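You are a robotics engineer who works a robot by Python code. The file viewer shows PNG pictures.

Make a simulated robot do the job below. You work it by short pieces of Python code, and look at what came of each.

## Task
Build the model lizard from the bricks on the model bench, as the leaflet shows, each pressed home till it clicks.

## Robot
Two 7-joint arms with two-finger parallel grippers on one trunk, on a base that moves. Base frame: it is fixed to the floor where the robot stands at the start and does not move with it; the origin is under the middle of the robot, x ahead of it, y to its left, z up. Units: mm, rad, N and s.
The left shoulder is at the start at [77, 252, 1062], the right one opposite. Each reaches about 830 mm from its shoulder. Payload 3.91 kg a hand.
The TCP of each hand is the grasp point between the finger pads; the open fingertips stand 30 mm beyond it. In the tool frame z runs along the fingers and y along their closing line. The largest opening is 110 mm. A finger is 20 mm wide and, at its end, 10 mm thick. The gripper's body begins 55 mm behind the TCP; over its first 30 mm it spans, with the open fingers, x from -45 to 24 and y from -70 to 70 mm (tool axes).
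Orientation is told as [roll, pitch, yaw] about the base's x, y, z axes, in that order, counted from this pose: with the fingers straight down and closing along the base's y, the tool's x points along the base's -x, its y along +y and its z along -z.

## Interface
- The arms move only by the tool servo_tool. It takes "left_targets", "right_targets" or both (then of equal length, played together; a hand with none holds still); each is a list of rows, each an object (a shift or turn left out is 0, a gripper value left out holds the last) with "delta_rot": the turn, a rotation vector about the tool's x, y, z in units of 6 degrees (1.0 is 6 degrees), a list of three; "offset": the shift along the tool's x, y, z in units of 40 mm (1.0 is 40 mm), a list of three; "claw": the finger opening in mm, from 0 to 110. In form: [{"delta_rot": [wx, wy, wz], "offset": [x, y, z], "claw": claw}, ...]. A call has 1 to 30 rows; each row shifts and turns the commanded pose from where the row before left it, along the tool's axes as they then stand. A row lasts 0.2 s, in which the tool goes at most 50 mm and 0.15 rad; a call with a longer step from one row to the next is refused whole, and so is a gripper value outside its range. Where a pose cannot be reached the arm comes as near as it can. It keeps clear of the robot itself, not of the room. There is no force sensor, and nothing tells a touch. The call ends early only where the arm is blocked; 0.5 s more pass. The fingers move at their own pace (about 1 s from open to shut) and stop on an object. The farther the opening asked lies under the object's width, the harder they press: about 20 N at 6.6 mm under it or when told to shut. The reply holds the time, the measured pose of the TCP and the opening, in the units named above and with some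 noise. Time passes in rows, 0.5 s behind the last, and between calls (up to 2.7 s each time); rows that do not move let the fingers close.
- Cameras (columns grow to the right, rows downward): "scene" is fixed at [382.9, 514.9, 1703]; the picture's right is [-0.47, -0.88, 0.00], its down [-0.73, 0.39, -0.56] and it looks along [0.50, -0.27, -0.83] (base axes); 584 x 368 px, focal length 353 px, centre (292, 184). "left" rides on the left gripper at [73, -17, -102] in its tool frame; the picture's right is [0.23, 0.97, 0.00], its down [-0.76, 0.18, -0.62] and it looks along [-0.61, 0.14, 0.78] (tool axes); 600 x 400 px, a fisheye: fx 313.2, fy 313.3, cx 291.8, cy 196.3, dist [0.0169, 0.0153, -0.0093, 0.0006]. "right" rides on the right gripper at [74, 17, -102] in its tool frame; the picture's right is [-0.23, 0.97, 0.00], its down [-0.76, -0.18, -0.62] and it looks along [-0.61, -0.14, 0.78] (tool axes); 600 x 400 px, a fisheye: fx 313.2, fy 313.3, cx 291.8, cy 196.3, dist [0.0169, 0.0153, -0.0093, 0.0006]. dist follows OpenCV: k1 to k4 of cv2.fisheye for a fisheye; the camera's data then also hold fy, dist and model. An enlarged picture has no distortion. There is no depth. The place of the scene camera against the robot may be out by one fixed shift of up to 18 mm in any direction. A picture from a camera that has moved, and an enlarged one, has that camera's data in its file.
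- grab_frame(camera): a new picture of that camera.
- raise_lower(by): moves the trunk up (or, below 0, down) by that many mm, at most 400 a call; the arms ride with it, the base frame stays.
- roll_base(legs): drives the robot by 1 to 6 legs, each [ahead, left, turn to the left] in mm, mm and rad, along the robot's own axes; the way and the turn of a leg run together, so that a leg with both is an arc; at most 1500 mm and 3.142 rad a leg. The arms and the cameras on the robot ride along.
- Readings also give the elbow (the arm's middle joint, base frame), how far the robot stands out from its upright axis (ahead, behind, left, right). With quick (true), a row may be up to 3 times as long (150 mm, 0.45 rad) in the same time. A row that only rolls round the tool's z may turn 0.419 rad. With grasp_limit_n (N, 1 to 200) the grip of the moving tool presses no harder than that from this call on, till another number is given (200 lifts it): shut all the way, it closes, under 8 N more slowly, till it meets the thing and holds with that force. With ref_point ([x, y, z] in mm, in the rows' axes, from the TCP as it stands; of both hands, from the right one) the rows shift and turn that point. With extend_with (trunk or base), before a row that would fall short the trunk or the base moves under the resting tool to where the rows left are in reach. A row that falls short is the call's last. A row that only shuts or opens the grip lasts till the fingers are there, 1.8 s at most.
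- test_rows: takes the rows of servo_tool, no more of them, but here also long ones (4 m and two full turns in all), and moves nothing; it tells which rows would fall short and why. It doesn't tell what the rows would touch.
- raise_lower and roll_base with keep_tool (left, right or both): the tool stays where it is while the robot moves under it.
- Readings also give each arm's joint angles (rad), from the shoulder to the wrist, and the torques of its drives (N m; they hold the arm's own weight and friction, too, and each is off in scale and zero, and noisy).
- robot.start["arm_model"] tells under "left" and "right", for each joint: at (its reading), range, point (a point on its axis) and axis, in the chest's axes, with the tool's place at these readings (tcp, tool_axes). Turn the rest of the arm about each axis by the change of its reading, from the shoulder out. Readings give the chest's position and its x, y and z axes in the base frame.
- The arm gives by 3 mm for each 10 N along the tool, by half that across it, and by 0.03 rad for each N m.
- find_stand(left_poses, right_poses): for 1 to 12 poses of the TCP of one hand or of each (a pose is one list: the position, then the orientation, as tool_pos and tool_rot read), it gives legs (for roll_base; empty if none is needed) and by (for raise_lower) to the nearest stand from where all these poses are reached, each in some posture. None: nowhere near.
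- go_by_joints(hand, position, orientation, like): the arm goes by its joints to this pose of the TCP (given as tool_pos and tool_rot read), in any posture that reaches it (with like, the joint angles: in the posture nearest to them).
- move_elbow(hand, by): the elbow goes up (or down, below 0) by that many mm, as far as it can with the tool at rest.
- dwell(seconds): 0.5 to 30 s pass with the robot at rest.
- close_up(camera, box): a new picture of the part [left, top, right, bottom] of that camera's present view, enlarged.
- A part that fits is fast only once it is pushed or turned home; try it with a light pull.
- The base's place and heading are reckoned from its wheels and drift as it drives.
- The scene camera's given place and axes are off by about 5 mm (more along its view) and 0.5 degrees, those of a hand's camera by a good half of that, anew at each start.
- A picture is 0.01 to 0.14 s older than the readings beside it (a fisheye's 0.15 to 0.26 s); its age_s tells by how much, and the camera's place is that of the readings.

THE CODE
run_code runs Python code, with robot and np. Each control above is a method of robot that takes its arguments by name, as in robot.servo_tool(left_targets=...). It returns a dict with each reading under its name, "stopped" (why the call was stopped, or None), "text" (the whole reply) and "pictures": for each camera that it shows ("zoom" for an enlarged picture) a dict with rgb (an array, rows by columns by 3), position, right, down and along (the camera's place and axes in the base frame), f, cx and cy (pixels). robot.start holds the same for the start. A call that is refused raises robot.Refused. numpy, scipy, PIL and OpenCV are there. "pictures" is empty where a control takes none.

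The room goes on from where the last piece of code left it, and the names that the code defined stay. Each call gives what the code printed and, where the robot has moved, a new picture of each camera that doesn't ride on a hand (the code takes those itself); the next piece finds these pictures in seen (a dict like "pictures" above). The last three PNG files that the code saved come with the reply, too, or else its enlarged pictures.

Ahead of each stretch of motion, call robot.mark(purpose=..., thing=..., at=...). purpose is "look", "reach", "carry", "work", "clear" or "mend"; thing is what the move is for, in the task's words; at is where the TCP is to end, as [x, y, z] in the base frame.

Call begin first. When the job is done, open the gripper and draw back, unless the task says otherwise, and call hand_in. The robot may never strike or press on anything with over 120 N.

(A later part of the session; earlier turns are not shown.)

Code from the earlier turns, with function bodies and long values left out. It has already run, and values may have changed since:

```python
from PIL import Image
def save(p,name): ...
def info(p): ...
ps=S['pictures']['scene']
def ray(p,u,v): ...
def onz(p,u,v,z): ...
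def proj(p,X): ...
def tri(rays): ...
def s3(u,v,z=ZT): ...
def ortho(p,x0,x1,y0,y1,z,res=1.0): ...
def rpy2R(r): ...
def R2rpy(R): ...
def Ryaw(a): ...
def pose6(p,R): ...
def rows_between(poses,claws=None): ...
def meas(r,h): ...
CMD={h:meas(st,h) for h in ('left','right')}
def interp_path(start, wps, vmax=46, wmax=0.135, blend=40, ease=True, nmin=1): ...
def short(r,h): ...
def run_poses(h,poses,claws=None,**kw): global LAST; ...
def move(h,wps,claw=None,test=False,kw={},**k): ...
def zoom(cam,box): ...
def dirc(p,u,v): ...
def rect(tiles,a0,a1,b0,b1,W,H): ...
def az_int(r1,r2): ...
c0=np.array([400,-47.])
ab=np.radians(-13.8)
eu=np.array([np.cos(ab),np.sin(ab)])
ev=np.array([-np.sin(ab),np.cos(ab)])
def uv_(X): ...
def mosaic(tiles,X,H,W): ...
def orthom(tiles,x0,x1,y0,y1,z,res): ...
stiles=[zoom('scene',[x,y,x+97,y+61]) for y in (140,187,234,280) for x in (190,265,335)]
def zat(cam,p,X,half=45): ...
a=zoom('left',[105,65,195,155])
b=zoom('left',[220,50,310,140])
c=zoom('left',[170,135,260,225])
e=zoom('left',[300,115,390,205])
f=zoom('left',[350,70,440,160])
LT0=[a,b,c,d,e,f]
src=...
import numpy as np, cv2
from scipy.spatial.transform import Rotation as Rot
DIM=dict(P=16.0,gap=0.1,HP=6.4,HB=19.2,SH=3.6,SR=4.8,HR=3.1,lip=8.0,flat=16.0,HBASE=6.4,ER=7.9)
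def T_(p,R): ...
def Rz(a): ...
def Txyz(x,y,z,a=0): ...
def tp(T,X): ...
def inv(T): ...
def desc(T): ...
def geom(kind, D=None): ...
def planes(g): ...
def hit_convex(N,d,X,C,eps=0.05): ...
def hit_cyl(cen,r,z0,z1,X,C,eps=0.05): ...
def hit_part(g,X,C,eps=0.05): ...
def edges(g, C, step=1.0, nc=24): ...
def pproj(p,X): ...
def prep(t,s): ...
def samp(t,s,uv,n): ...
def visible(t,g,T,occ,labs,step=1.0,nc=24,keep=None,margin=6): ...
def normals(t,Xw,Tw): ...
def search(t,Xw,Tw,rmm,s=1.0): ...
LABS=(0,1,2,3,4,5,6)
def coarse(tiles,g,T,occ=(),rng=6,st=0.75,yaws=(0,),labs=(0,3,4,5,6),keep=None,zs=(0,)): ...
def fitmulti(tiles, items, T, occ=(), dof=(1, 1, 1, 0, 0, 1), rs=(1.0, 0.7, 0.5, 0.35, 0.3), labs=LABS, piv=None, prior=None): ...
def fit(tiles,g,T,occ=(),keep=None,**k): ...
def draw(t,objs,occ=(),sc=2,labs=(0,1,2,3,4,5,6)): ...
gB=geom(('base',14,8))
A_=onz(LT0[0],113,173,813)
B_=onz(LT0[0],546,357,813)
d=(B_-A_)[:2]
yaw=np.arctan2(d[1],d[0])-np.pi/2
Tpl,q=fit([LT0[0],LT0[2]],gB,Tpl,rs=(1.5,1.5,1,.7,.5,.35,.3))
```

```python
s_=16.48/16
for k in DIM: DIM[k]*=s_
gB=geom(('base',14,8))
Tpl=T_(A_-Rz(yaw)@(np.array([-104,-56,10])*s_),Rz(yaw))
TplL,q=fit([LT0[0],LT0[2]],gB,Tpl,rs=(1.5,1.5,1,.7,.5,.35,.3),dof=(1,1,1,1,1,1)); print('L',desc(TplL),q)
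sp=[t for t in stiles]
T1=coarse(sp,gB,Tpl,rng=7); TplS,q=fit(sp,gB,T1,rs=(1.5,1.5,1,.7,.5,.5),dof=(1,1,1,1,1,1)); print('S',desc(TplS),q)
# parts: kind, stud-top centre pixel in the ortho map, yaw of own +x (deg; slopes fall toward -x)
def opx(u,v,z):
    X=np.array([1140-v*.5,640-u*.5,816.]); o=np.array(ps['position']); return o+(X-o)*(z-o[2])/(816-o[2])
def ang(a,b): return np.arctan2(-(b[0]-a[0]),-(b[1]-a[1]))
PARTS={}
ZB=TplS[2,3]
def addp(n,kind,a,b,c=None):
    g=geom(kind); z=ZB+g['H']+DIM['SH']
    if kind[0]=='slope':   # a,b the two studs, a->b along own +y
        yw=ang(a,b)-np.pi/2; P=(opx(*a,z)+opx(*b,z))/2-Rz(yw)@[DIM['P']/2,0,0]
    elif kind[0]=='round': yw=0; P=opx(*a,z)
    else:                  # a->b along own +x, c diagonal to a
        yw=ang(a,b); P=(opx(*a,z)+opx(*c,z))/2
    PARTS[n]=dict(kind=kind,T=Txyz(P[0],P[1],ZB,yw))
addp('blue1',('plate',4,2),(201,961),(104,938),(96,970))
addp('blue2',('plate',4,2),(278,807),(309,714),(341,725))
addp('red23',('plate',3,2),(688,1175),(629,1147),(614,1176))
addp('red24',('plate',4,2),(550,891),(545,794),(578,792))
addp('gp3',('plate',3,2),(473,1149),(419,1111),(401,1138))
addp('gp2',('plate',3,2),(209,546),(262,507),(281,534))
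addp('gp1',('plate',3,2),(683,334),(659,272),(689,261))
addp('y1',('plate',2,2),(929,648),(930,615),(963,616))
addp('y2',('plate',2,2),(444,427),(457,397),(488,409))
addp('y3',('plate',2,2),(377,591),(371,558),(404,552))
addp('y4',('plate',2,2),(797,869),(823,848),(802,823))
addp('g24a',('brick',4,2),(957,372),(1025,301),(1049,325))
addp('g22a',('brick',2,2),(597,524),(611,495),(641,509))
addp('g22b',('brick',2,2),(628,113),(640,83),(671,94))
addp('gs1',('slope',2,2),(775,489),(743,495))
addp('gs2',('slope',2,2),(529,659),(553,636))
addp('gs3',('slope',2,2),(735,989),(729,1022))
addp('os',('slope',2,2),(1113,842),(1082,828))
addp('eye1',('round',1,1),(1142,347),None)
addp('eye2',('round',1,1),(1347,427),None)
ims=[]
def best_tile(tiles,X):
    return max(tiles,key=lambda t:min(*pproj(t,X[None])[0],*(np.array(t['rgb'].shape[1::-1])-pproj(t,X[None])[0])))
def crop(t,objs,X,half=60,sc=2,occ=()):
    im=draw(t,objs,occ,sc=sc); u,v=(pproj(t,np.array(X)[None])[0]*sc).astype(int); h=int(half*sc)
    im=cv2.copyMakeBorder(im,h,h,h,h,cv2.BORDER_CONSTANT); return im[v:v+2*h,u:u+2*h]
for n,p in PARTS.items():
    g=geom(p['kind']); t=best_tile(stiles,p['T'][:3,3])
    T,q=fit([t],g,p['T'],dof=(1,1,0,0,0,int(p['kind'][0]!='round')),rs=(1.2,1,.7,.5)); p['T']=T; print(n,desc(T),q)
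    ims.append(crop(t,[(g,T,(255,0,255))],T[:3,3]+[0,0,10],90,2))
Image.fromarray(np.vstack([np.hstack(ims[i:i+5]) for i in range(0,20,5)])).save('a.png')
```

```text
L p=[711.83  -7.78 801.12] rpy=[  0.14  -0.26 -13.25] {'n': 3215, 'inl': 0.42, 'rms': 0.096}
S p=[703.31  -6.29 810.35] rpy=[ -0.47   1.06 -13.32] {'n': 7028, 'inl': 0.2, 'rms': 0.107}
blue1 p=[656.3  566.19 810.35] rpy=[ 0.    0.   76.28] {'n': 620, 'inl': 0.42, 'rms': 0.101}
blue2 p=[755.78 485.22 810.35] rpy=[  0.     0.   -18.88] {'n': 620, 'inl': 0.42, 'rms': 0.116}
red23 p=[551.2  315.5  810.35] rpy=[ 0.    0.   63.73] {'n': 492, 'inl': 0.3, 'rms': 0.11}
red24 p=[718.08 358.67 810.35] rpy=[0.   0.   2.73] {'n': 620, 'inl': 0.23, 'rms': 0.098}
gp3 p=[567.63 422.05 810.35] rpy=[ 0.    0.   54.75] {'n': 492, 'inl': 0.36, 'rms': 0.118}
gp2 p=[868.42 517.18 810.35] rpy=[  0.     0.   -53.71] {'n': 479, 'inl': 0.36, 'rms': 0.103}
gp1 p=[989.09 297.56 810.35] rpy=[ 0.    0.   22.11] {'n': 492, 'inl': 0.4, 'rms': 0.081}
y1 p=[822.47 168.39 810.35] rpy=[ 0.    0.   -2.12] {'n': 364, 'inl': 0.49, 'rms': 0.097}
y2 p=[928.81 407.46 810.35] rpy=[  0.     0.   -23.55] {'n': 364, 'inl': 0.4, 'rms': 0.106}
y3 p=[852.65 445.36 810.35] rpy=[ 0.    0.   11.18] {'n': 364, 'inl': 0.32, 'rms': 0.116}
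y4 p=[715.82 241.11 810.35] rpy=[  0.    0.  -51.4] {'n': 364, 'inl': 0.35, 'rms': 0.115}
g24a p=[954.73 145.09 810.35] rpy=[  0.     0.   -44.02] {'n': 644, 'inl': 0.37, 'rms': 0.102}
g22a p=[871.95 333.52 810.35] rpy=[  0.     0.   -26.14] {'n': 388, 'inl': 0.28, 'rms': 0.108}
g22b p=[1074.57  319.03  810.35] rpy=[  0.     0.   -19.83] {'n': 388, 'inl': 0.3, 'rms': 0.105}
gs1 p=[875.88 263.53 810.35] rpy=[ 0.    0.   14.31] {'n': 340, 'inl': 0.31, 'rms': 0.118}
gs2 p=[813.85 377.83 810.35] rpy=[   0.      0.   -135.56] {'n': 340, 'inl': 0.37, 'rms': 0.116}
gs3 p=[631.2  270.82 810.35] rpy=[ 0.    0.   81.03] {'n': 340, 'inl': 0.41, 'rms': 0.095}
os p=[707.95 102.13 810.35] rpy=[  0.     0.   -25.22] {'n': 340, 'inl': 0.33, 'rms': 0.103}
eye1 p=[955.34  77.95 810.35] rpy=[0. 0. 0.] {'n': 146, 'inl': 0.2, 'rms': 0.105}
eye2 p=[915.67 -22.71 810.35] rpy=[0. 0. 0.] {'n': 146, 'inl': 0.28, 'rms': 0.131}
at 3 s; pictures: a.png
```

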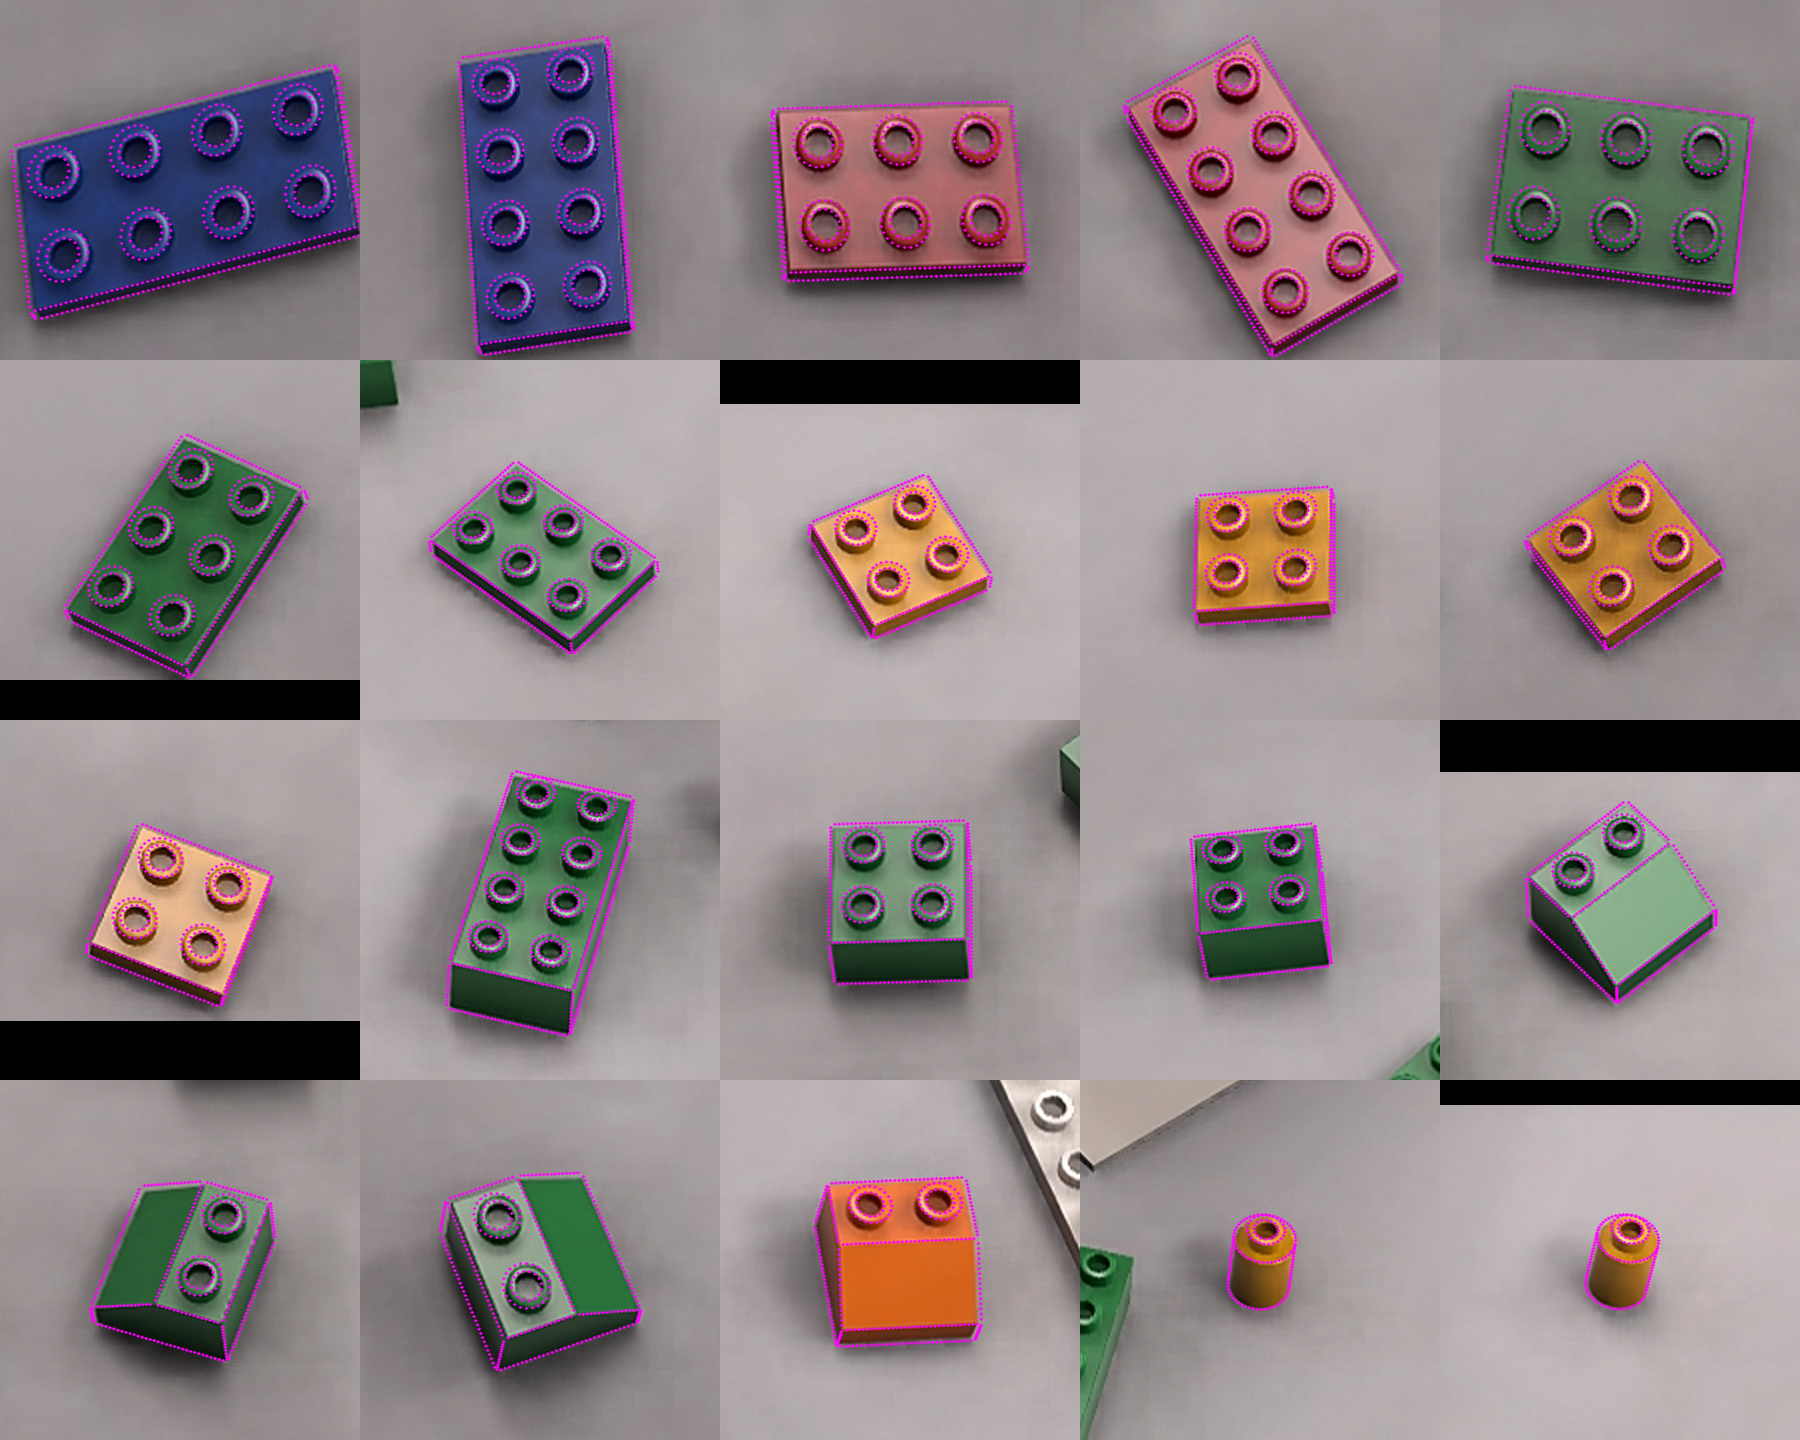

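```python
def from_px(t,kind,a,b,c,zb):
    g=geom(kind); z=zb+g['H']+DIM['SH']; A,Bq,Cq=[onz(t,*x,z) for x in (a,b,c)]
    yw=np.arctan2(*(Bq-A)[1::-1]); P=(A+Cq)/2; return Txyz(P[0],P[1],zb,yw)
zb=TplL[2,3]
obsL=[]
T=from_px(LT0[1],('brick',4,2),(177,290),(439,333),(424,416),zb); obsL.append(['g24b',LT0[1],('brick',4,2),T])
T=from_px(LT0[3],('plate',3,2),(211,101),(376,105),(389,202),zb); obsL.append(['gp4',LT0[3],('plate',3,2),T])
sh=TplL[:3,3]-TplS[:3,3]
for n,t in (('os',LT0[2]),('gs3',LT0[4]),('red23',LT0[5])):
    T=PARTS[n]['T'].copy(); T[2,3]=zb; T=coarse([t],geom(PARTS[n]['kind']),T,rng=12,st=1); obsL.append([n,t,PARTS[n]['kind'],T])
for o in obsL:
    o[3],q=fit([o[1]],geom(o[2]),o[3],dof=(1,1,0,0,0,1),rs=(1.5,1,.7,.5)); print(o[0],desc(o[3]),q)
def fitdims(obs,names,rs=(.8,.6,.5,.4,.3,.3),dof=(1,1,1,0,0,1),labs=LABS):
    dof=np.array(dof,bool); nd=dof.sum()
    for r in rs:
        rowsJ=[];E=[];W=[];LB=[]
        for k,o in enumerate(obs):
            n_,t,kind,T=o[:4]; occ=o[4] if len(o)>4 else (); g=geom(kind); idx,X,Tn,lab=visible(t,g,T,occ,labs)
            Xw=tp(T,X); q,n,w,ppm=search(t,Xw,Tn@T[:3,:3].T,r); a=pproj(t,Xw); C=tp(inv(T),np.asarray(t['position']))
            J=np.zeros((len(X),len(names)+nd*len(obs)))
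            for m,nm in enumerate(names):
                D=dict(DIM); D[nm]+=.002; X2=edges(geom(kind,D),C)[0][idx]; J[:,m]=((pproj(t,tp(T,X2))-a)*n).sum(1)/.002
            j=[((pproj(t,tp(T,X+.01*e))-a)*n).sum(1)/.01 for e in np.eye(3)]+[((pproj(t,tp(T,X+1e-4*np.cross(e,X)))-a)*n).sum(1)/1e-4 for e in np.eye(3)]
            J[:,len(names)+nd*k:len(names)+nd*(k+1)]=np.stack(j,1)[:,dof]
            rowsJ.append(J); E.append(((q-a)*n).sum(1)); W.append(w); LB.append(lab)
        J=np.vstack(rowsJ);E=np.concatenate(E);W=np.concatenate(W);x=np.zeros(J.shape[1])
        for _ in range(8):
            e=E-J@x; ww=W/(1+(e/0.7)**2); A=J.T@(J*ww[:,None])+np.eye(len(x))*.05; x=np.linalg.solve(A,J.T@(ww*E))
        for m,nm in enumerate(names): DIM[nm]+=x[m]
        for k,o in enumerate(obs):
            d=np.zeros(6); d[dof]=x[len(names)+nd*k:len(names)+nd*(k+1)]; o[3]=o[3]@T_(d[:3],Rot.from_rotvec(d[3:]).as_matrix())
    LB=np.concatenate(LB); print({k:round(float(v),2) for k,v in DIM.items()}); print({int(l):round(float((np.abs(e[LB==l])<.6).mean()),2) for l in np.unique(LB)})
obsS=[[n,best_tile(stiles,p['T'][:3,3]),p['kind'],p['T']] for n,p in PARTS.items()]
obs=obsL+[['pl',LT0[0],('base',14,8),TplL],['pl',LT0[2],('base',14,8),TplL]]+obsS
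fitdims(obs,['gap','HP','HB','SH','SR','HR','lip','flat','HBASE','ER'],labs=(0,1,2,3,4,5,6,7))
for o in obs: print(o[0],desc(o[3]))
ims=[crop(o[1],[(geom(o[2]),o[3],(255,0,255))],o[3][:3,3]+[0,0,10],150,2) for o in obs[:5]]+[draw(LT0[0],[(geom(('base',14,8)),obs[5][3],(255,0,255))])[200:800,100:700]]
Image.fromarray(np.vstack([np.hstack(ims[:3]),np.hstack(ims[3:])])).save('a.png')
```

```text
g24b p=[576.32 150.6  801.12] rpy=[ 0.    0.   93.26] {'n': 600, 'inl': 0.8, 'rms': 0.109}
gp4 p=[493.17  70.42 801.12] rpy=[  0.     0.   102.21] {'n': 492, 'inl': 0.69, 'rms': 0.117}
os p=[715.63 104.43 801.12] rpy=[  0.     0.   -25.35] {'n': 340, 'inl': 0.53, 'rms': 0.105}
gs3 p=[637.94 276.02 801.12] rpy=[ 0.    0.   80.75] {'n': 340, 'inl': 0.43, 'rms': 0.094}
red23 p=[557.03 322.11 801.12] rpy=[ 0.  0. 63.] {'n': 492, 'inl': 0.66, 'rms': 0.133}
{'P': 16.48, 'gap': 0.27, 'HP': 6.25, 'HB': 19.61, 'SH': 4.4, 'SR': 4.78, 'HR': 3.02, 'lip': 7.17, 'flat': 16.31, 'HBASE': 5.35, 'ER': 7.66}
{0: 0.8, 1: 0.84, 2: 0.69, 3: 0.53, 4: 0.69, 5: 0.77, 6: 0.85, 7: 0.66}
g24b p=[576.07 150.63 801.45] rpy=[ 0.    0.   93.29]
gp4 p=[493.09  70.25 800.38] rpy=[  0.    0.  102.2]
os p=[715.83 104.39 800.86] rpy=[  0.     0.   -25.16]
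gs3 p=[638.   276.03 800.75] rpy=[ 0.    0.   80.79]
red23 p=[556.84 321.82 801.52] rpy=[ 0.    0.   63.08]
pl p=[711.07  -7.45 802.8 ] rpy=[  0.14  -0.26 -13.26]
pl p=[711.84  -7.67 801.49] rpy=[  0.14  -0.26 -13.3 ]
blue1 p=[660.64 567.04 795.09] rpy=[ 0.    0.   76.27]
blue2 p=[761.19 485.11 796.37] rpy=[  0.     0.   -18.87]
red23 p=[555.23 310.06 787.6 ] rpy=[ 0.    0.   63.55]
red24 p=[724.8  355.55 791.64] rpy=[0.   0.   2.85]
gp3 p=[568.71 421.4  804.43] rpy=[ 0.    0.   55.26]
gp2 p=[877.17 517.48 793.64] rpy=[  0.     0.   -53.66]
gp1 p=[1000.48  293.48  792.94] rpy=[ 0.    0.   22.15]
y1 p=[829.98 162.57 794.53] rpy=[ 0.    0.   -2.09]
y2 p=[938.98 405.59 793.33] rpy=[  0.     0.   -23.79]
y3 p=[862.18 443.82 791.68] rpy=[ 0.    0.   11.01]
y4 p=[722.59 235.11 791.25] rpy=[  0.     0.   -51.52]
g24a p=[965.   138.24 793.68] rpy=[  0.     0.   -43.98]
g22a p=[881.28 330.07 793.01] rpy=[  0.     0.   -26.38]
g22b p=[1088.02  315.18  792.82] rpy=[  0.    0.  -20.3]
gs1 p=[885.11 258.72 793.46] rpy=[ 0.   0.  13.8]
gs2 p=[821.9  375.02 792.98] rpy=[   0.      0.   -136.02]
gs3 p=[636.27 264.98 790.49] rpy=[ 0.    0.   81.19]
os p=[714.74  94.13 792.61] rpy=[  0.     0.   -24.93]
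eye1 p=[961.28  73.12 800.21] rpy=[ 0.  0. -0.]
eye2 p=[919.59 -27.14 802.94] rpy=[0. 0. 0.]
at 3 s; pictures: a.png
```

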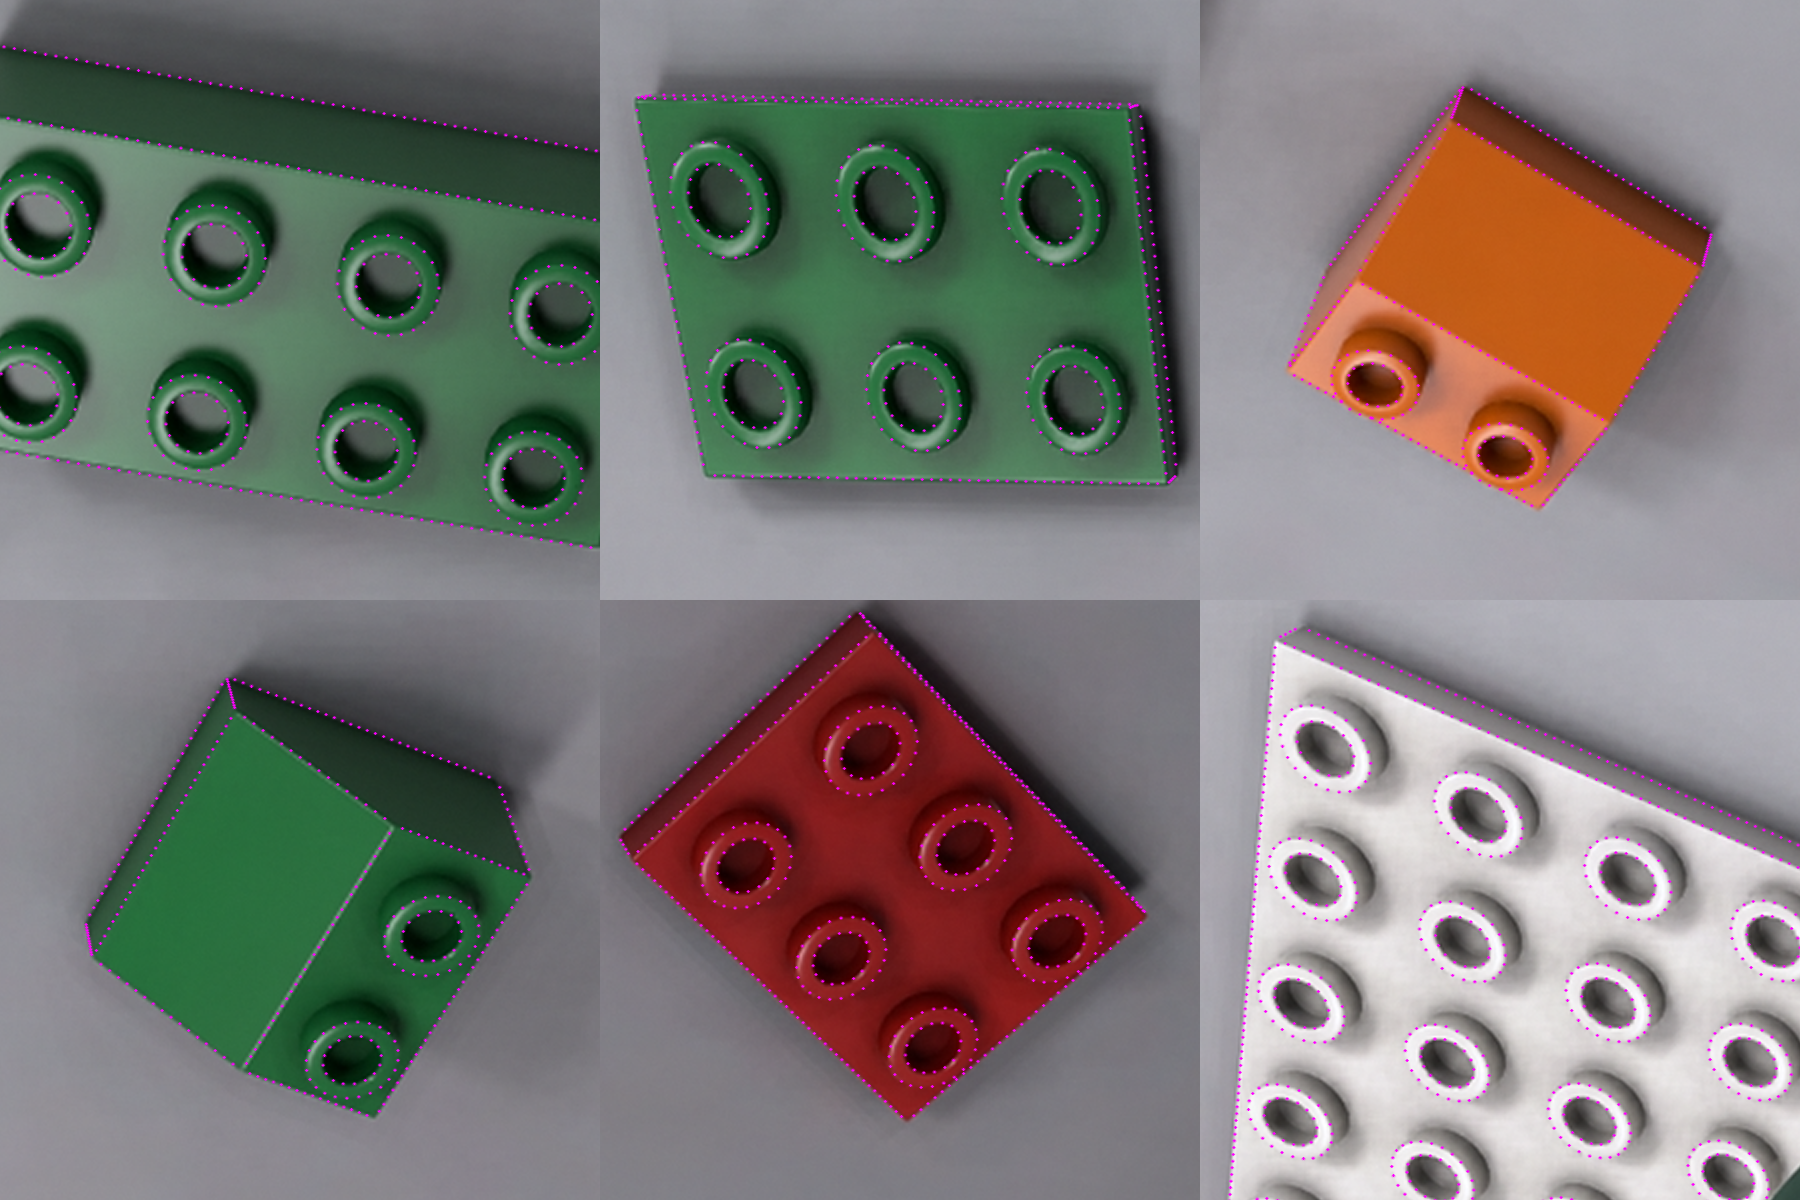

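```python
AM=robot.start['arm_model']
def fk(h,q):
    m=AM[h]; T=np.eye(4); pts=[]
    for k in range(7):
        pts.append(tp(T,m['point'][k])); a=np.array(m['axis'][k]); a=a/np.linalg.norm(a); R=Rot.from_rotvec(a*(q[k]-m['at'][k])).as_matrix(); p=np.array(m['point'][k])
        T=T@T_(p-R@p,R)
    return T@T_(m['tcp'],np.array(m['tool_axes']).T),pts
q=np.array(AM['left']['at'])
for q4 in (0.035,0.4,0.6,0.8,2.3,2.4,2.51):
    q[3]=q4; T,pts=fk('left',q); print(q4,np.linalg.norm(pts[5]-pts[1]).round(1), np.linalg.norm(T[:3,3]-pts[5]).round(1))
# bring scene poses into the hand camera's frame
src_=np.array([o[3][:2,3] for o in obsS if o[0] in('os','gs3','red23')]); 
SP={}
for o in obsS:
    T=o[3].copy(); C=np.array(ps['position']); T[:3,3]=C+(T[:3,3]-C)*(793-C[2])/(T[2,3]-C[2]); SP[o[0]]=T
for o in obsL:
    if o[0] in SP: print(o[0],(o[3][:3,3]-SP[o[0]][:3,3]).round(1))
for n in PARTS:
    T=SP[n].copy(); T[:3,3]+=[1.5,8,12]; PARTS[n]['T']=T
for o in obsL: PARTS[o[0]]=dict(kind=o[2],T=o[3].copy())
Tpl=obs[6][3].copy()
def UV(u,v): return c0+u*eu+v*ev
def stand_for(su,sv,hrel):
    h=ab+np.radians(hrel); c=UV(su,sv)-(Rz(h)@[76.4,252,0])[:2]; return c,h
def yawof(T): return np.arctan2(T[1,0],T[0,0])
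def wrap(a): return (a+np.pi)%(2*np.pi)-np.pi
def vtest(c,h,P,yw,dz=0):
    Pl=Rz(-h)@(np.array(P)-[c[0],c[1],dz])
    t=robot.test_rows(left_targets=rows_between([CMD['left'],(Pl,Ryaw(yw-h))]))['text']
    return 'ok' if 'every row' in t else t[t.find('(')+7:][:150]
for name,S,hr,parts in [('A',(-160,300),0,['blue1','blue2','red23']),('B',(-85,325),-20,['y2','gp1','gp2','gp3','gp4','g24a','g24b','gs3','red23'])]:
    c,h=stand_for(*S,hr); print(name,c.round(),np.degrees(h),uv_(c))
    for n in parts:
        T=PARTS[n]['T']; P=T[:3,3]+[0,0,37]; y=wrap(2*(yawof(T)-h))/2+h
        print(' ',n,uv_(P),np.linalg.norm(P[:2]-UV(*S)).round(),np.degrees(y).round(),vtest(c,h,P,y))
```

```text
0.035 640.9 190.0
0.4 639.2 190.0
0.6 629.2 190.0
0.8 612.9 190.0
2.3 317.1 190.0
2.4 288.8 190.0
2.51 257.0 190.0
os [ 1.2 10.1  7.9]
gs3 [ 2.4 10.4  7.8]
red23 [ 2.6 10.5  8.5]
A [182.  56.] -13.8 [-236.   48.]
  blue1 [107. 667.] 454.0 -104.0 ok
  blue2 [225. 611.] 495.0 -19.0 ok
  red23 [ 64. 396.] 244.0 63.0  joint 4 at its end (1 is at the shoulder); short by 28.0 mm and 0.105 rad; the last pose is in reach with the trunk moved by 50.0 mm; with extend_wit
B [191. 122.] -33.8 [-243.  114.]
  y2 [415. 576.] 560.0 -24.0 ok
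  gp1 [501. 482.] 607.0 22.0 ok
  gp2 [329. 670.] 539.0 -54.0 ok
  gp3 [ 54. 503.] 226.0 55.0  joint 4 at its end (1 is at the shoulder); short by 232.0 mm and 0.681 rad; the last pose is in reach with the trunk moved by 100.0 mm; with extend_w
  gp4 [ 62. 136.] 240.0 -78.0  joint 4 at its end (1 is at the shoulder); short by 25.0 mm and 0.052 rad; the last pose is in reach with the trunk moved by 50.0 mm; with extend_wit
  g24a [505. 323.] 590.0 -44.0 ok
  g24b [124. 234.] 228.0 -87.0  joint 4 at its end (1 is at the shoulder); short by 41.0 mm and 0.122 rad; the last pose is in reach with the trunk moved by 100.0 mm; with extend_wi
  gs3 [154. 370.] 243.0 -99.0  joint 4 at its end (1 is at the shoulder); short by 37.0 mm and 0.105 rad; the last pose is in reach with the trunk moved by 50.0 mm; with extend_wit
  red23 [ 64. 396.] 165.0 -117.0  joint 4 at its end (1 is at the shoulder); short by 179.0 mm and 0.576 rad; the last pose is in reach with the trunk moved by 150.0 mm; with extend_w
at 3 s; pictures: scene
```

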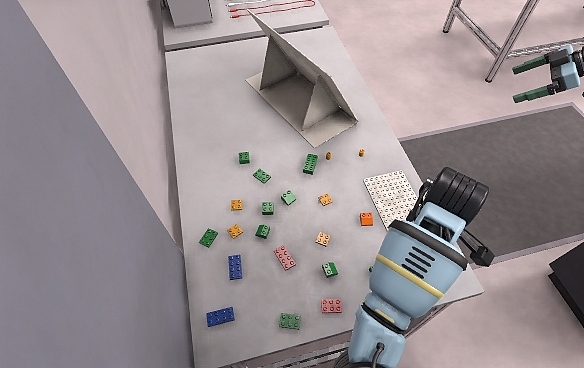

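```python
robot.mark(purpose='reach',thing='blue 2x4 plate',at=[514,168,1066])
r=robot.raise_lower(by=170,keep_tool='left'); LAST=r; print(r['text'])
for h in ('left','right'): CMD[h]=meas(r,h)
def shoulder(r,h='left'): return np.array(r['chest position'])+np.array(r['chest axes']).T@np.array(AM[h]['point'][1])
print(shoulder(r))
```

```text
time: 6.5
left_tool_pos: [516.1, 168.6, 1064.8]
left_tool_rot: [0.0, 0.004, 0.0]
left_gripper_width: 110.2
left_joint angles: [1.733, 0.564, -1.466, 1.536, 1.531, -1.651, 0.97]
left_joint torques: [20.21, 1.19, 9.36, -0.85, -0.05, 0.13, 0.12]
left_elbow: [319.2, 401.9, 1232.6]
right_tool_pos: [682.8, -374.3, 1432.5]
right_tool_rot: [-0.304, -1.004, 0.995]
right_gripper_width: 110.1
right_joint angles: [2.166, 0.421, -0.597, 0.258, 1.283, -1.442, -0.949]
right_joint torques: [13.75, -2.33, 1.39, 4.13, 0.89, 0.67, -0.01]
right_elbow: [296.4, -370.4, 1383.7]
trunk travel left (down, up): [-495.0, 19.0]
robot x, y, heading: [1.0, 0.3, 0.002]
stands out: [749.0, 280.0, 475.0, 532.0]
chest position: [1.4, 0.0, 1246.2]
chest axes: [[0.9784, 0.0, -0.2067], [0.0, 1.0, 0.0001], [0.2067, -0.0001, 0.9784]]
the right hand was carried 66.0 mm aside
[  20.968   252.     1242.0912]
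at 6 s; pictures: scene
```

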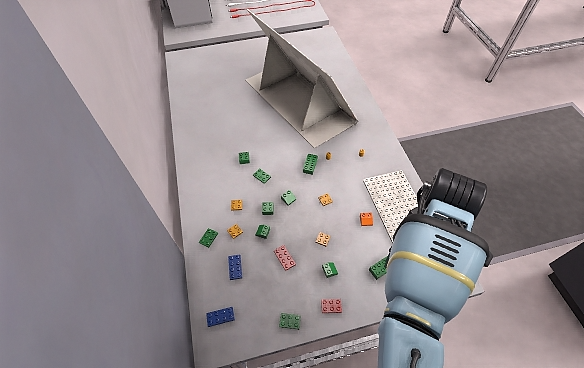

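```python
def stand_for(su,sv,hrel):
    h=ab+np.radians(hrel); c=UV(su,sv)-(Rz(h)@[21,252,0])[:2]; return c,h
for i in range(4):
    g=robot.grab_frame(camera='left'); p=g['pictures']['left']; print(p['position'],p['along'],p['right'],list(g.keys()))
F110=[zoom('left',[120,85,220,185]),zoom('left',[350,130,450,230])]
Image.fromarray(np.hstack([np.clip(t['rgb']*1.6,0,255).astype(np.uint8) for t in F110])).resize((1800,900),Image.LANCZOS).save('a.png')
for name,S,hr,parts in [('A',(-165,300),-15,['blue1','blue2','red23','y1','y4']),('B',(-65,330),-30,['y2','gp1','gp2','gp3','gp4','g24a','g24b','gs3','eye1','eye2'])]:
    c,h=stand_for(*S,hr); print(name,c.round(),np.degrees(h),uv_(c))
    for n in parts:
        T=PARTS[n]['T']; P=T[:3,3]+[0,0,37]; az=np.arctan2(*(P[:2]-UV(*S))[::-1]); y=wrap(2*(yawof(T)-az))/2+az
        print(' ',n,uv_(P),np.linalg.norm(P[:2]-UV(*S)).round(),np.degrees(y).round(),vtest(c,h,P,y),'|',vtest(c,h,P+[0,0,50],y))
```

```text
[ 442.2  152.6 1165.6] [ 0.6053  0.1422 -0.7832] [-2.278e-01  9.737e-01  7.000e-04] ['stopped', 'text', 'taken', 'pictures']
[ 442.2  152.6 1165.6] [ 0.6053  0.1422 -0.7832] [-2.278e-01  9.737e-01  7.000e-04] ['stopped', 'text', 'taken', 'pictures']
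[ 442.2  152.6 1165.6] [ 0.6053  0.1422 -0.7832] [-2.278e-01  9.737e-01  7.000e-04] ['stopped', 'text', 'taken', 'pictures']
[ 442.2  152.6 1165.6] [ 0.6053  0.1422 -0.7832] [-2.278e-01  9.737e-01  7.000e-04] ['stopped', 'text', 'taken', 'pictures']
A [172.  73.] -28.8 [-251.   62.]
  blue1 [107. 667.] 457.0 76.0 ok | ok
  blue2 [225. 611.] 499.0 -19.0 ok | ok
  red23 [ 64. 396.] 248.0 63.0 ok | ok
  y1 [368. 314.] 533.0 -2.0 ok | ok
  y4 [245. 359.] 414.0 -52.0 ok | ok
B [226. 122.] -43.8 [-209.  122.]
  y2 [415. 576.] 540.0 -24.0 ok | ok
  gp1 [501. 482.] 586.0 22.0 ok | ok
  gp2 [329. 670.] 520.0 -54.0 ok | ok
  gp3 [ 54. 503.] 210.0 55.0  joint 4 at its end (1 is at the shoulder); short by 230.0 mm and 0.646 rad; another posture of the arm reaches the last pose; with extend_with the ro |  joint 4 at its end (1 is at the shoulder); short by 258.0 mm and 0.75 rad; another posture of the arm reaches the last pose; with extend_with the rob
  gp4 [ 62. 136.] 232.0 -78.0 ok | ok
  g24a [505. 323.] 570.0 -44.0 ok | ok
  g24b [124. 234.] 212.0 -87.0 ok | ok
  gs3 [154. 370.] 223.0 81.0 ok | ok
  eye1 [521. 256.] 591.0 -0.0 ok | ok
  eye2 [507. 147.] 600.0 0.0 ok | ok
at 6 s; pictures: scene, a.png
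```

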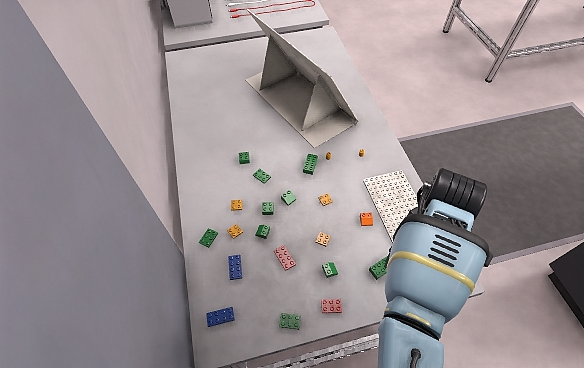

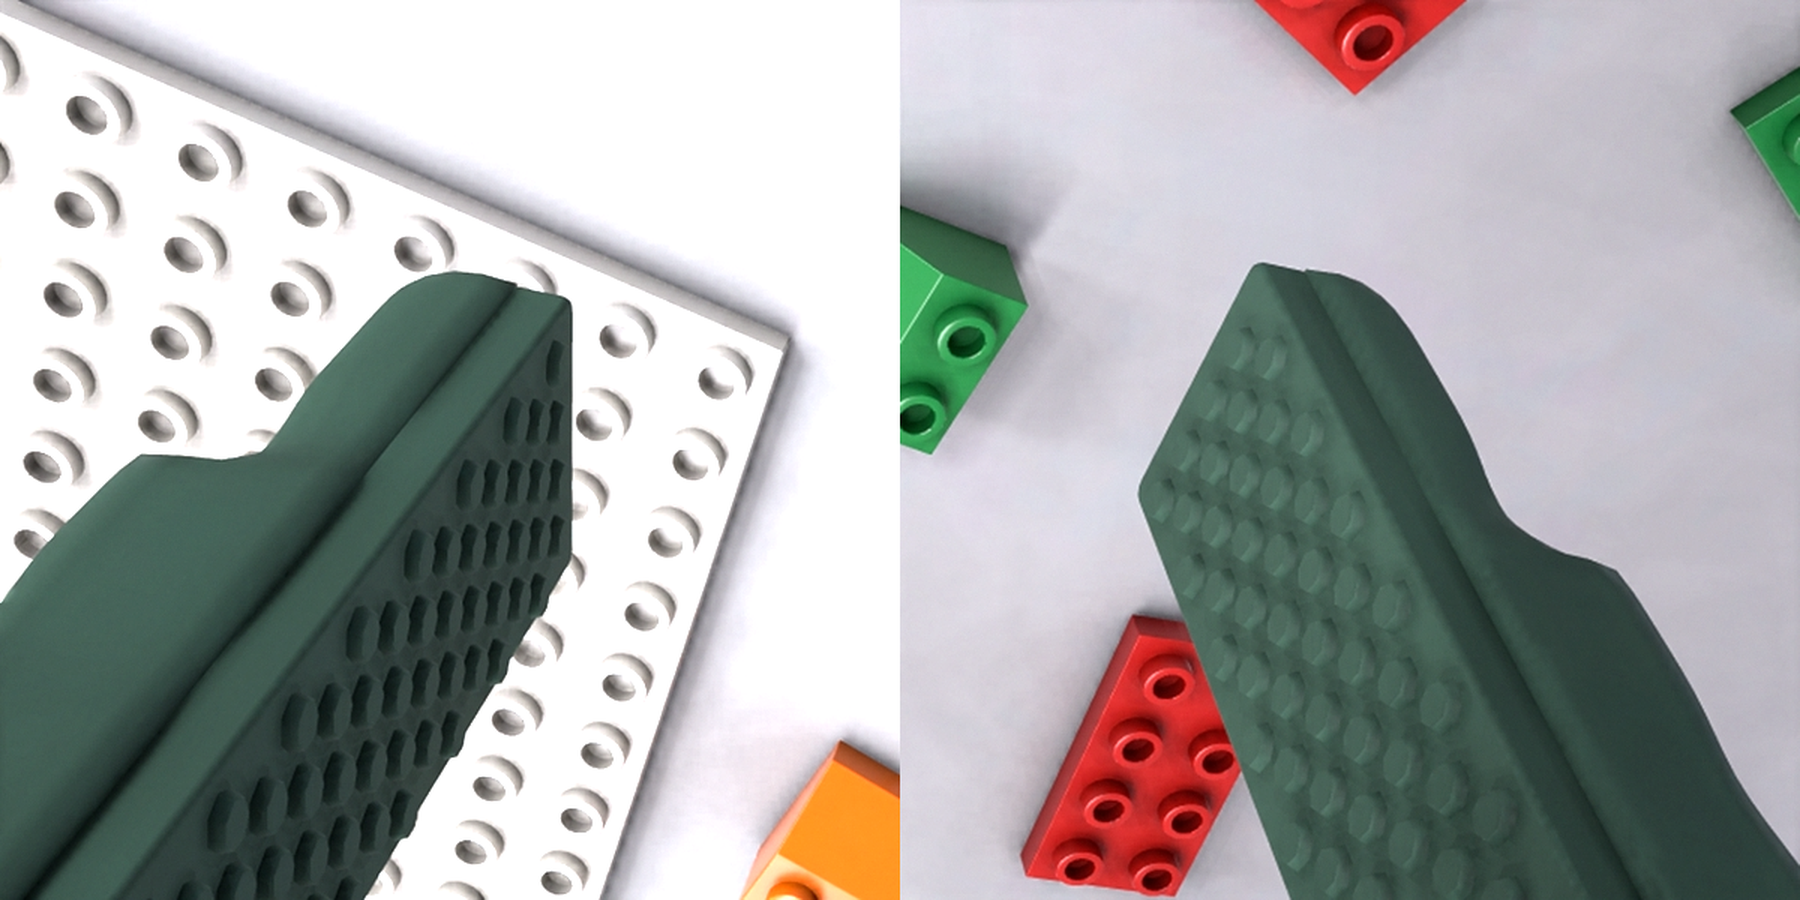

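```python
def leg_to(c,h):
    x,y,th=LAST['robot x, y, heading']; d=(Rz(-th)@[c[0]-x,c[1]-y,0])[:2]; t=wrap(h-th)
    V=np.eye(2) if abs(t)<1e-4 else np.array([[np.sin(t),-(1-np.cos(t))],[1-np.cos(t),np.sin(t)]])/t
    a=np.linalg.solve(V,d); return [float(a[0]),float(a[1]),float(t)]
c,h=stand_for(-165,300,-15); leg=leg_to(c,h); print(leg)
robot.mark(purpose='reach',thing='blue 2x4 plate',at=[705,-28,1065])
r=robot.roll_base(legs=[leg]); LAST=r; print(r['text']); print(uv_(shoulder(r)))
for hh in ('left','right'): CMD[hh]=meas(r,hh)
pl=robot.grab_frame(camera='left')['pictures']['left']; save(pl,'l.png'); print(info(pl))
```

```text
[148.77153589862243, 113.86582624578126, -0.504654824574367]
time: 12.6
left_tool_pos: [686.9, -2.7, 1065.7]
left_tool_rot: [0.0, 0.001, -0.445]
left_gripper_width: 110.2
left_joint angles: [1.733, 0.564, -1.466, 1.538, 1.531, -1.651, 0.97]
left_joint torques: [20.42, 0.4, 9.14, -0.31, -0.06, 0.2, 0.13]
left_elbow: [609.8, 295.5, 1229.4]
right_tool_pos: [602.8, -564.2, 1432.7]
right_tool_rot: [-0.306, -1.008, 0.551]
right_gripper_width: 110.1
right_joint angles: [2.162, 0.424, -0.597, 0.271, 1.283, -1.443, -0.942]
right_joint torques: [13.35, -2.42, 1.48, 4.19, 0.82, 0.71, 0.06]
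right_elbow: [257.2, -399.4, 1379.1]
trunk travel left (down, up): [-495.0, 19.0]
robot x, y, heading: [150.2, 63.4, -0.447]
stands out: [748.0, 280.0, 475.0, 532.0]
chest position: [149.3, 67.3, 1246.7]
chest axes: [[0.8827, -0.4221, -0.2064], [0.4314, 0.9022, 0.0], [0.1862, -0.089, 0.9785]]
stopped in leg 1: the robot was blocked (the scanner: something stands in the base's way); the commanded pose is now the measured one
[-200.  294.]
{'position': array([ 611.1,   13.5, 1166.7]), 'right': array([2.154e-01, 9.765e-01, 8.000e-04]), 'down': array([ 0.7637, -0.1689,  0.6231]), 'along': array([ 0.6086, -0.1336, -0.7821]), 'f': 313.2, 'cx': 291.8, 'cy': 196.3, 'fy': 313.3, 'dist': array([ 0.0169,  0.0153, -0.0093,  0.0006]), 'model': 'fisheye', 'age_s': 0.253}
at 13 s; pictures: scene, l.png
```

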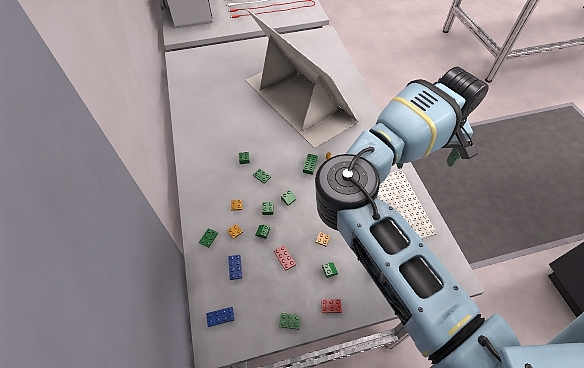

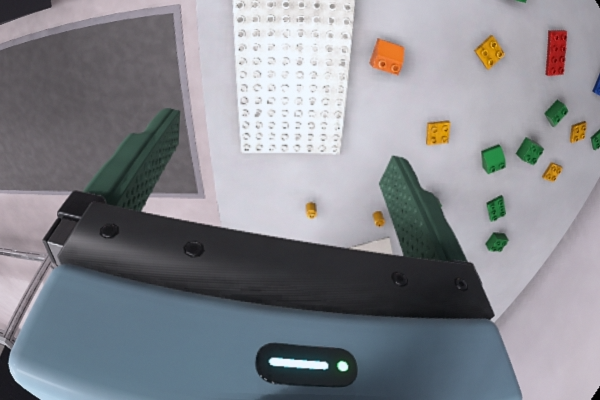

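```python
def zat(cam,p,X,half=45):
    u,v=proj(p,X)[0]; W,H=(584,368) if cam=='scene' else (600,400)
    hx,hy=(half,half*368/584) if cam=='scene' else (half,half)
    u=np.clip(u,hx,W-hx); v=np.clip(v,hy,H-hy)
    return zoom(cam,[u-hx,v-hy,u+hx,v+hy])
gB=geom(('base',14,8))
V1=dict(read=LAST,full=pl,tiles={})
pt=[zoom('left',[230,0,360,130]),zoom('left',[230,50,360,180])]
T=coarse(pt,gB,Tpl,rng=7,yaws=np.radians([-1,0,1]),labs=(0,5,6)); T,q=fit(pt,gB,T,rs=(1.5,1.5,1,.7,.5,.35,.3),dof=(1,1,1,1,1,1),labs=(0,4,5,6)); print(desc(T),q,'was',desc(Tpl))
V1['tiles']['plate']=pt; V1['T']={'plate':T}
Image.fromarray(np.hstack([cv2.resize(pt[0]['rgb'],(900,900)),draw(pt[1],[(gB,T,(255,0,0))],sc=1.5)])).save('a.png')
Dsh=T@inv(Tpl); Dsh=Txyz(*(tp(Dsh,Tpl[:3,3])-Rz(yawof(Dsh))@Tpl[:3,3]),yawof(Dsh))
ims=[]
for n in ('os','y4','y1','red24','gs1','g22a','gs2','gp1','g22b','y2','y3','eye1','eye2'):
    p=PARTS[n]; g=geom(p['kind']); T0=Dsh@p['T']; t=zat('left',pl,T0[:3,3]+[0,0,10],40)
    T1=coarse([t],g,T0,rng=9,st=1); T1,q=fit([t],g,T1,dof=(1,1,1,0,0,int(g['t']!='round')),rs=(1.5,1,1,.7,.5,.35,.3)); print(n,desc(T1),q,(T1[:3,3]-T0[:3,3]).round(1))
    V1['tiles'][n]=[t]; V1['T'][n]=T1; ims.append(crop(t,[(g,T1,(255,0,255))],T1[:3,3]+[0,0,10],150,1))
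Image.fromarray(np.vstack([np.hstack(ims[:6]),np.hstack(ims[6:12])])).save('b.png')
```

```text
p=[706.65  -6.46 802.  ] rpy=[  0.02  -0.17 -13.5 ] {'n': 4795, 'inl': 0.95, 'rms': 0.078} was p=[711.84  -7.67 801.49] rpy=[  0.14  -0.26 -13.3 ]
os p=[711.52 105.56 800.52] rpy=[  0.    0.  -25.5] {'n': 340, 'inl': 0.91, 'rms': 0.084} [ 0.5 -0.  -0.8]
y4 p=[720.35 246.35 800.72] rpy=[  0.     0.   -52.29] {'n': 364, 'inl': 0.95, 'rms': 0.071} [ 1.2  1.5 -4.8]
y1 p=[828.6  171.83 800.37] rpy=[ 0.    0.   -2.73] {'n': 364, 'inl': 0.97, 'rms': 0.054} [ 0.9  1.1 -5.1]
red24 p=[723.88 365.6  800.99] rpy=[0.   0.   2.28] {'n': 595, 'inl': 0.83, 'rms': 0.116} [ 2.   0.7 -4.5]
gs1 p=[884.68 267.93 799.83] rpy=[ 0.  0. 13.] {'n': 328, 'inl': 0.84, 'rms': 0.071} [ 2.   0.8 -5.7]
g22a p=[880.76 338.77 800.47] rpy=[  0.     0.   -26.99] {'n': 372, 'inl': 0.8, 'rms': 0.1} [ 1.9  0.1 -5. ]
gs2 p=[822.11 384.62 800.22] rpy=[   0.      0.   -136.71] {'n': 319, 'inl': 0.69, 'rms': 0.101} [ 2.5  0.8 -5.3]
gp1 p=[999.31 300.75 801.13] rpy=[ 0.    0.   21.37] {'n': 476, 'inl': 0.92, 'rms': 0.096} [ 1.5 -0.9 -4.4]
g22b p=[1089.58  322.74  799.5 ] rpy=[  0.     0.   -20.96] {'n': 359, 'inl': 0.79, 'rms': 0.084} [ 4.2 -0.3 -6. ]
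y2 p=[940.66 414.65 799.58] rpy=[  0.     0.   -24.43] {'n': 346, 'inl': 0.7, 'rms': 0.092} [ 3.7  0.7 -5.9]
y3 p=[863.06 453.95 799.48] rpy=[ 0.   0.  10.4] {'n': 338, 'inl': 0.88, 'rms': 0.09} [ 3.6  1.4 -6. ]
eye1 p=[961.45  77.57 802.02] rpy=[ 0.   0.  -0.2] {'n': 136, 'inl': 0.75, 'rms': 0.102} [-1.1 -0.3 -3.5]
eye2 p=[918.2  -23.84 803.87] rpy=[ 0.   0.  -0.2] {'n': 138, 'inl': 0.7, 'rms': 0.099} [-3.6  0.9 -1.6]
at 13 s; pictures: a.png, b.png
```

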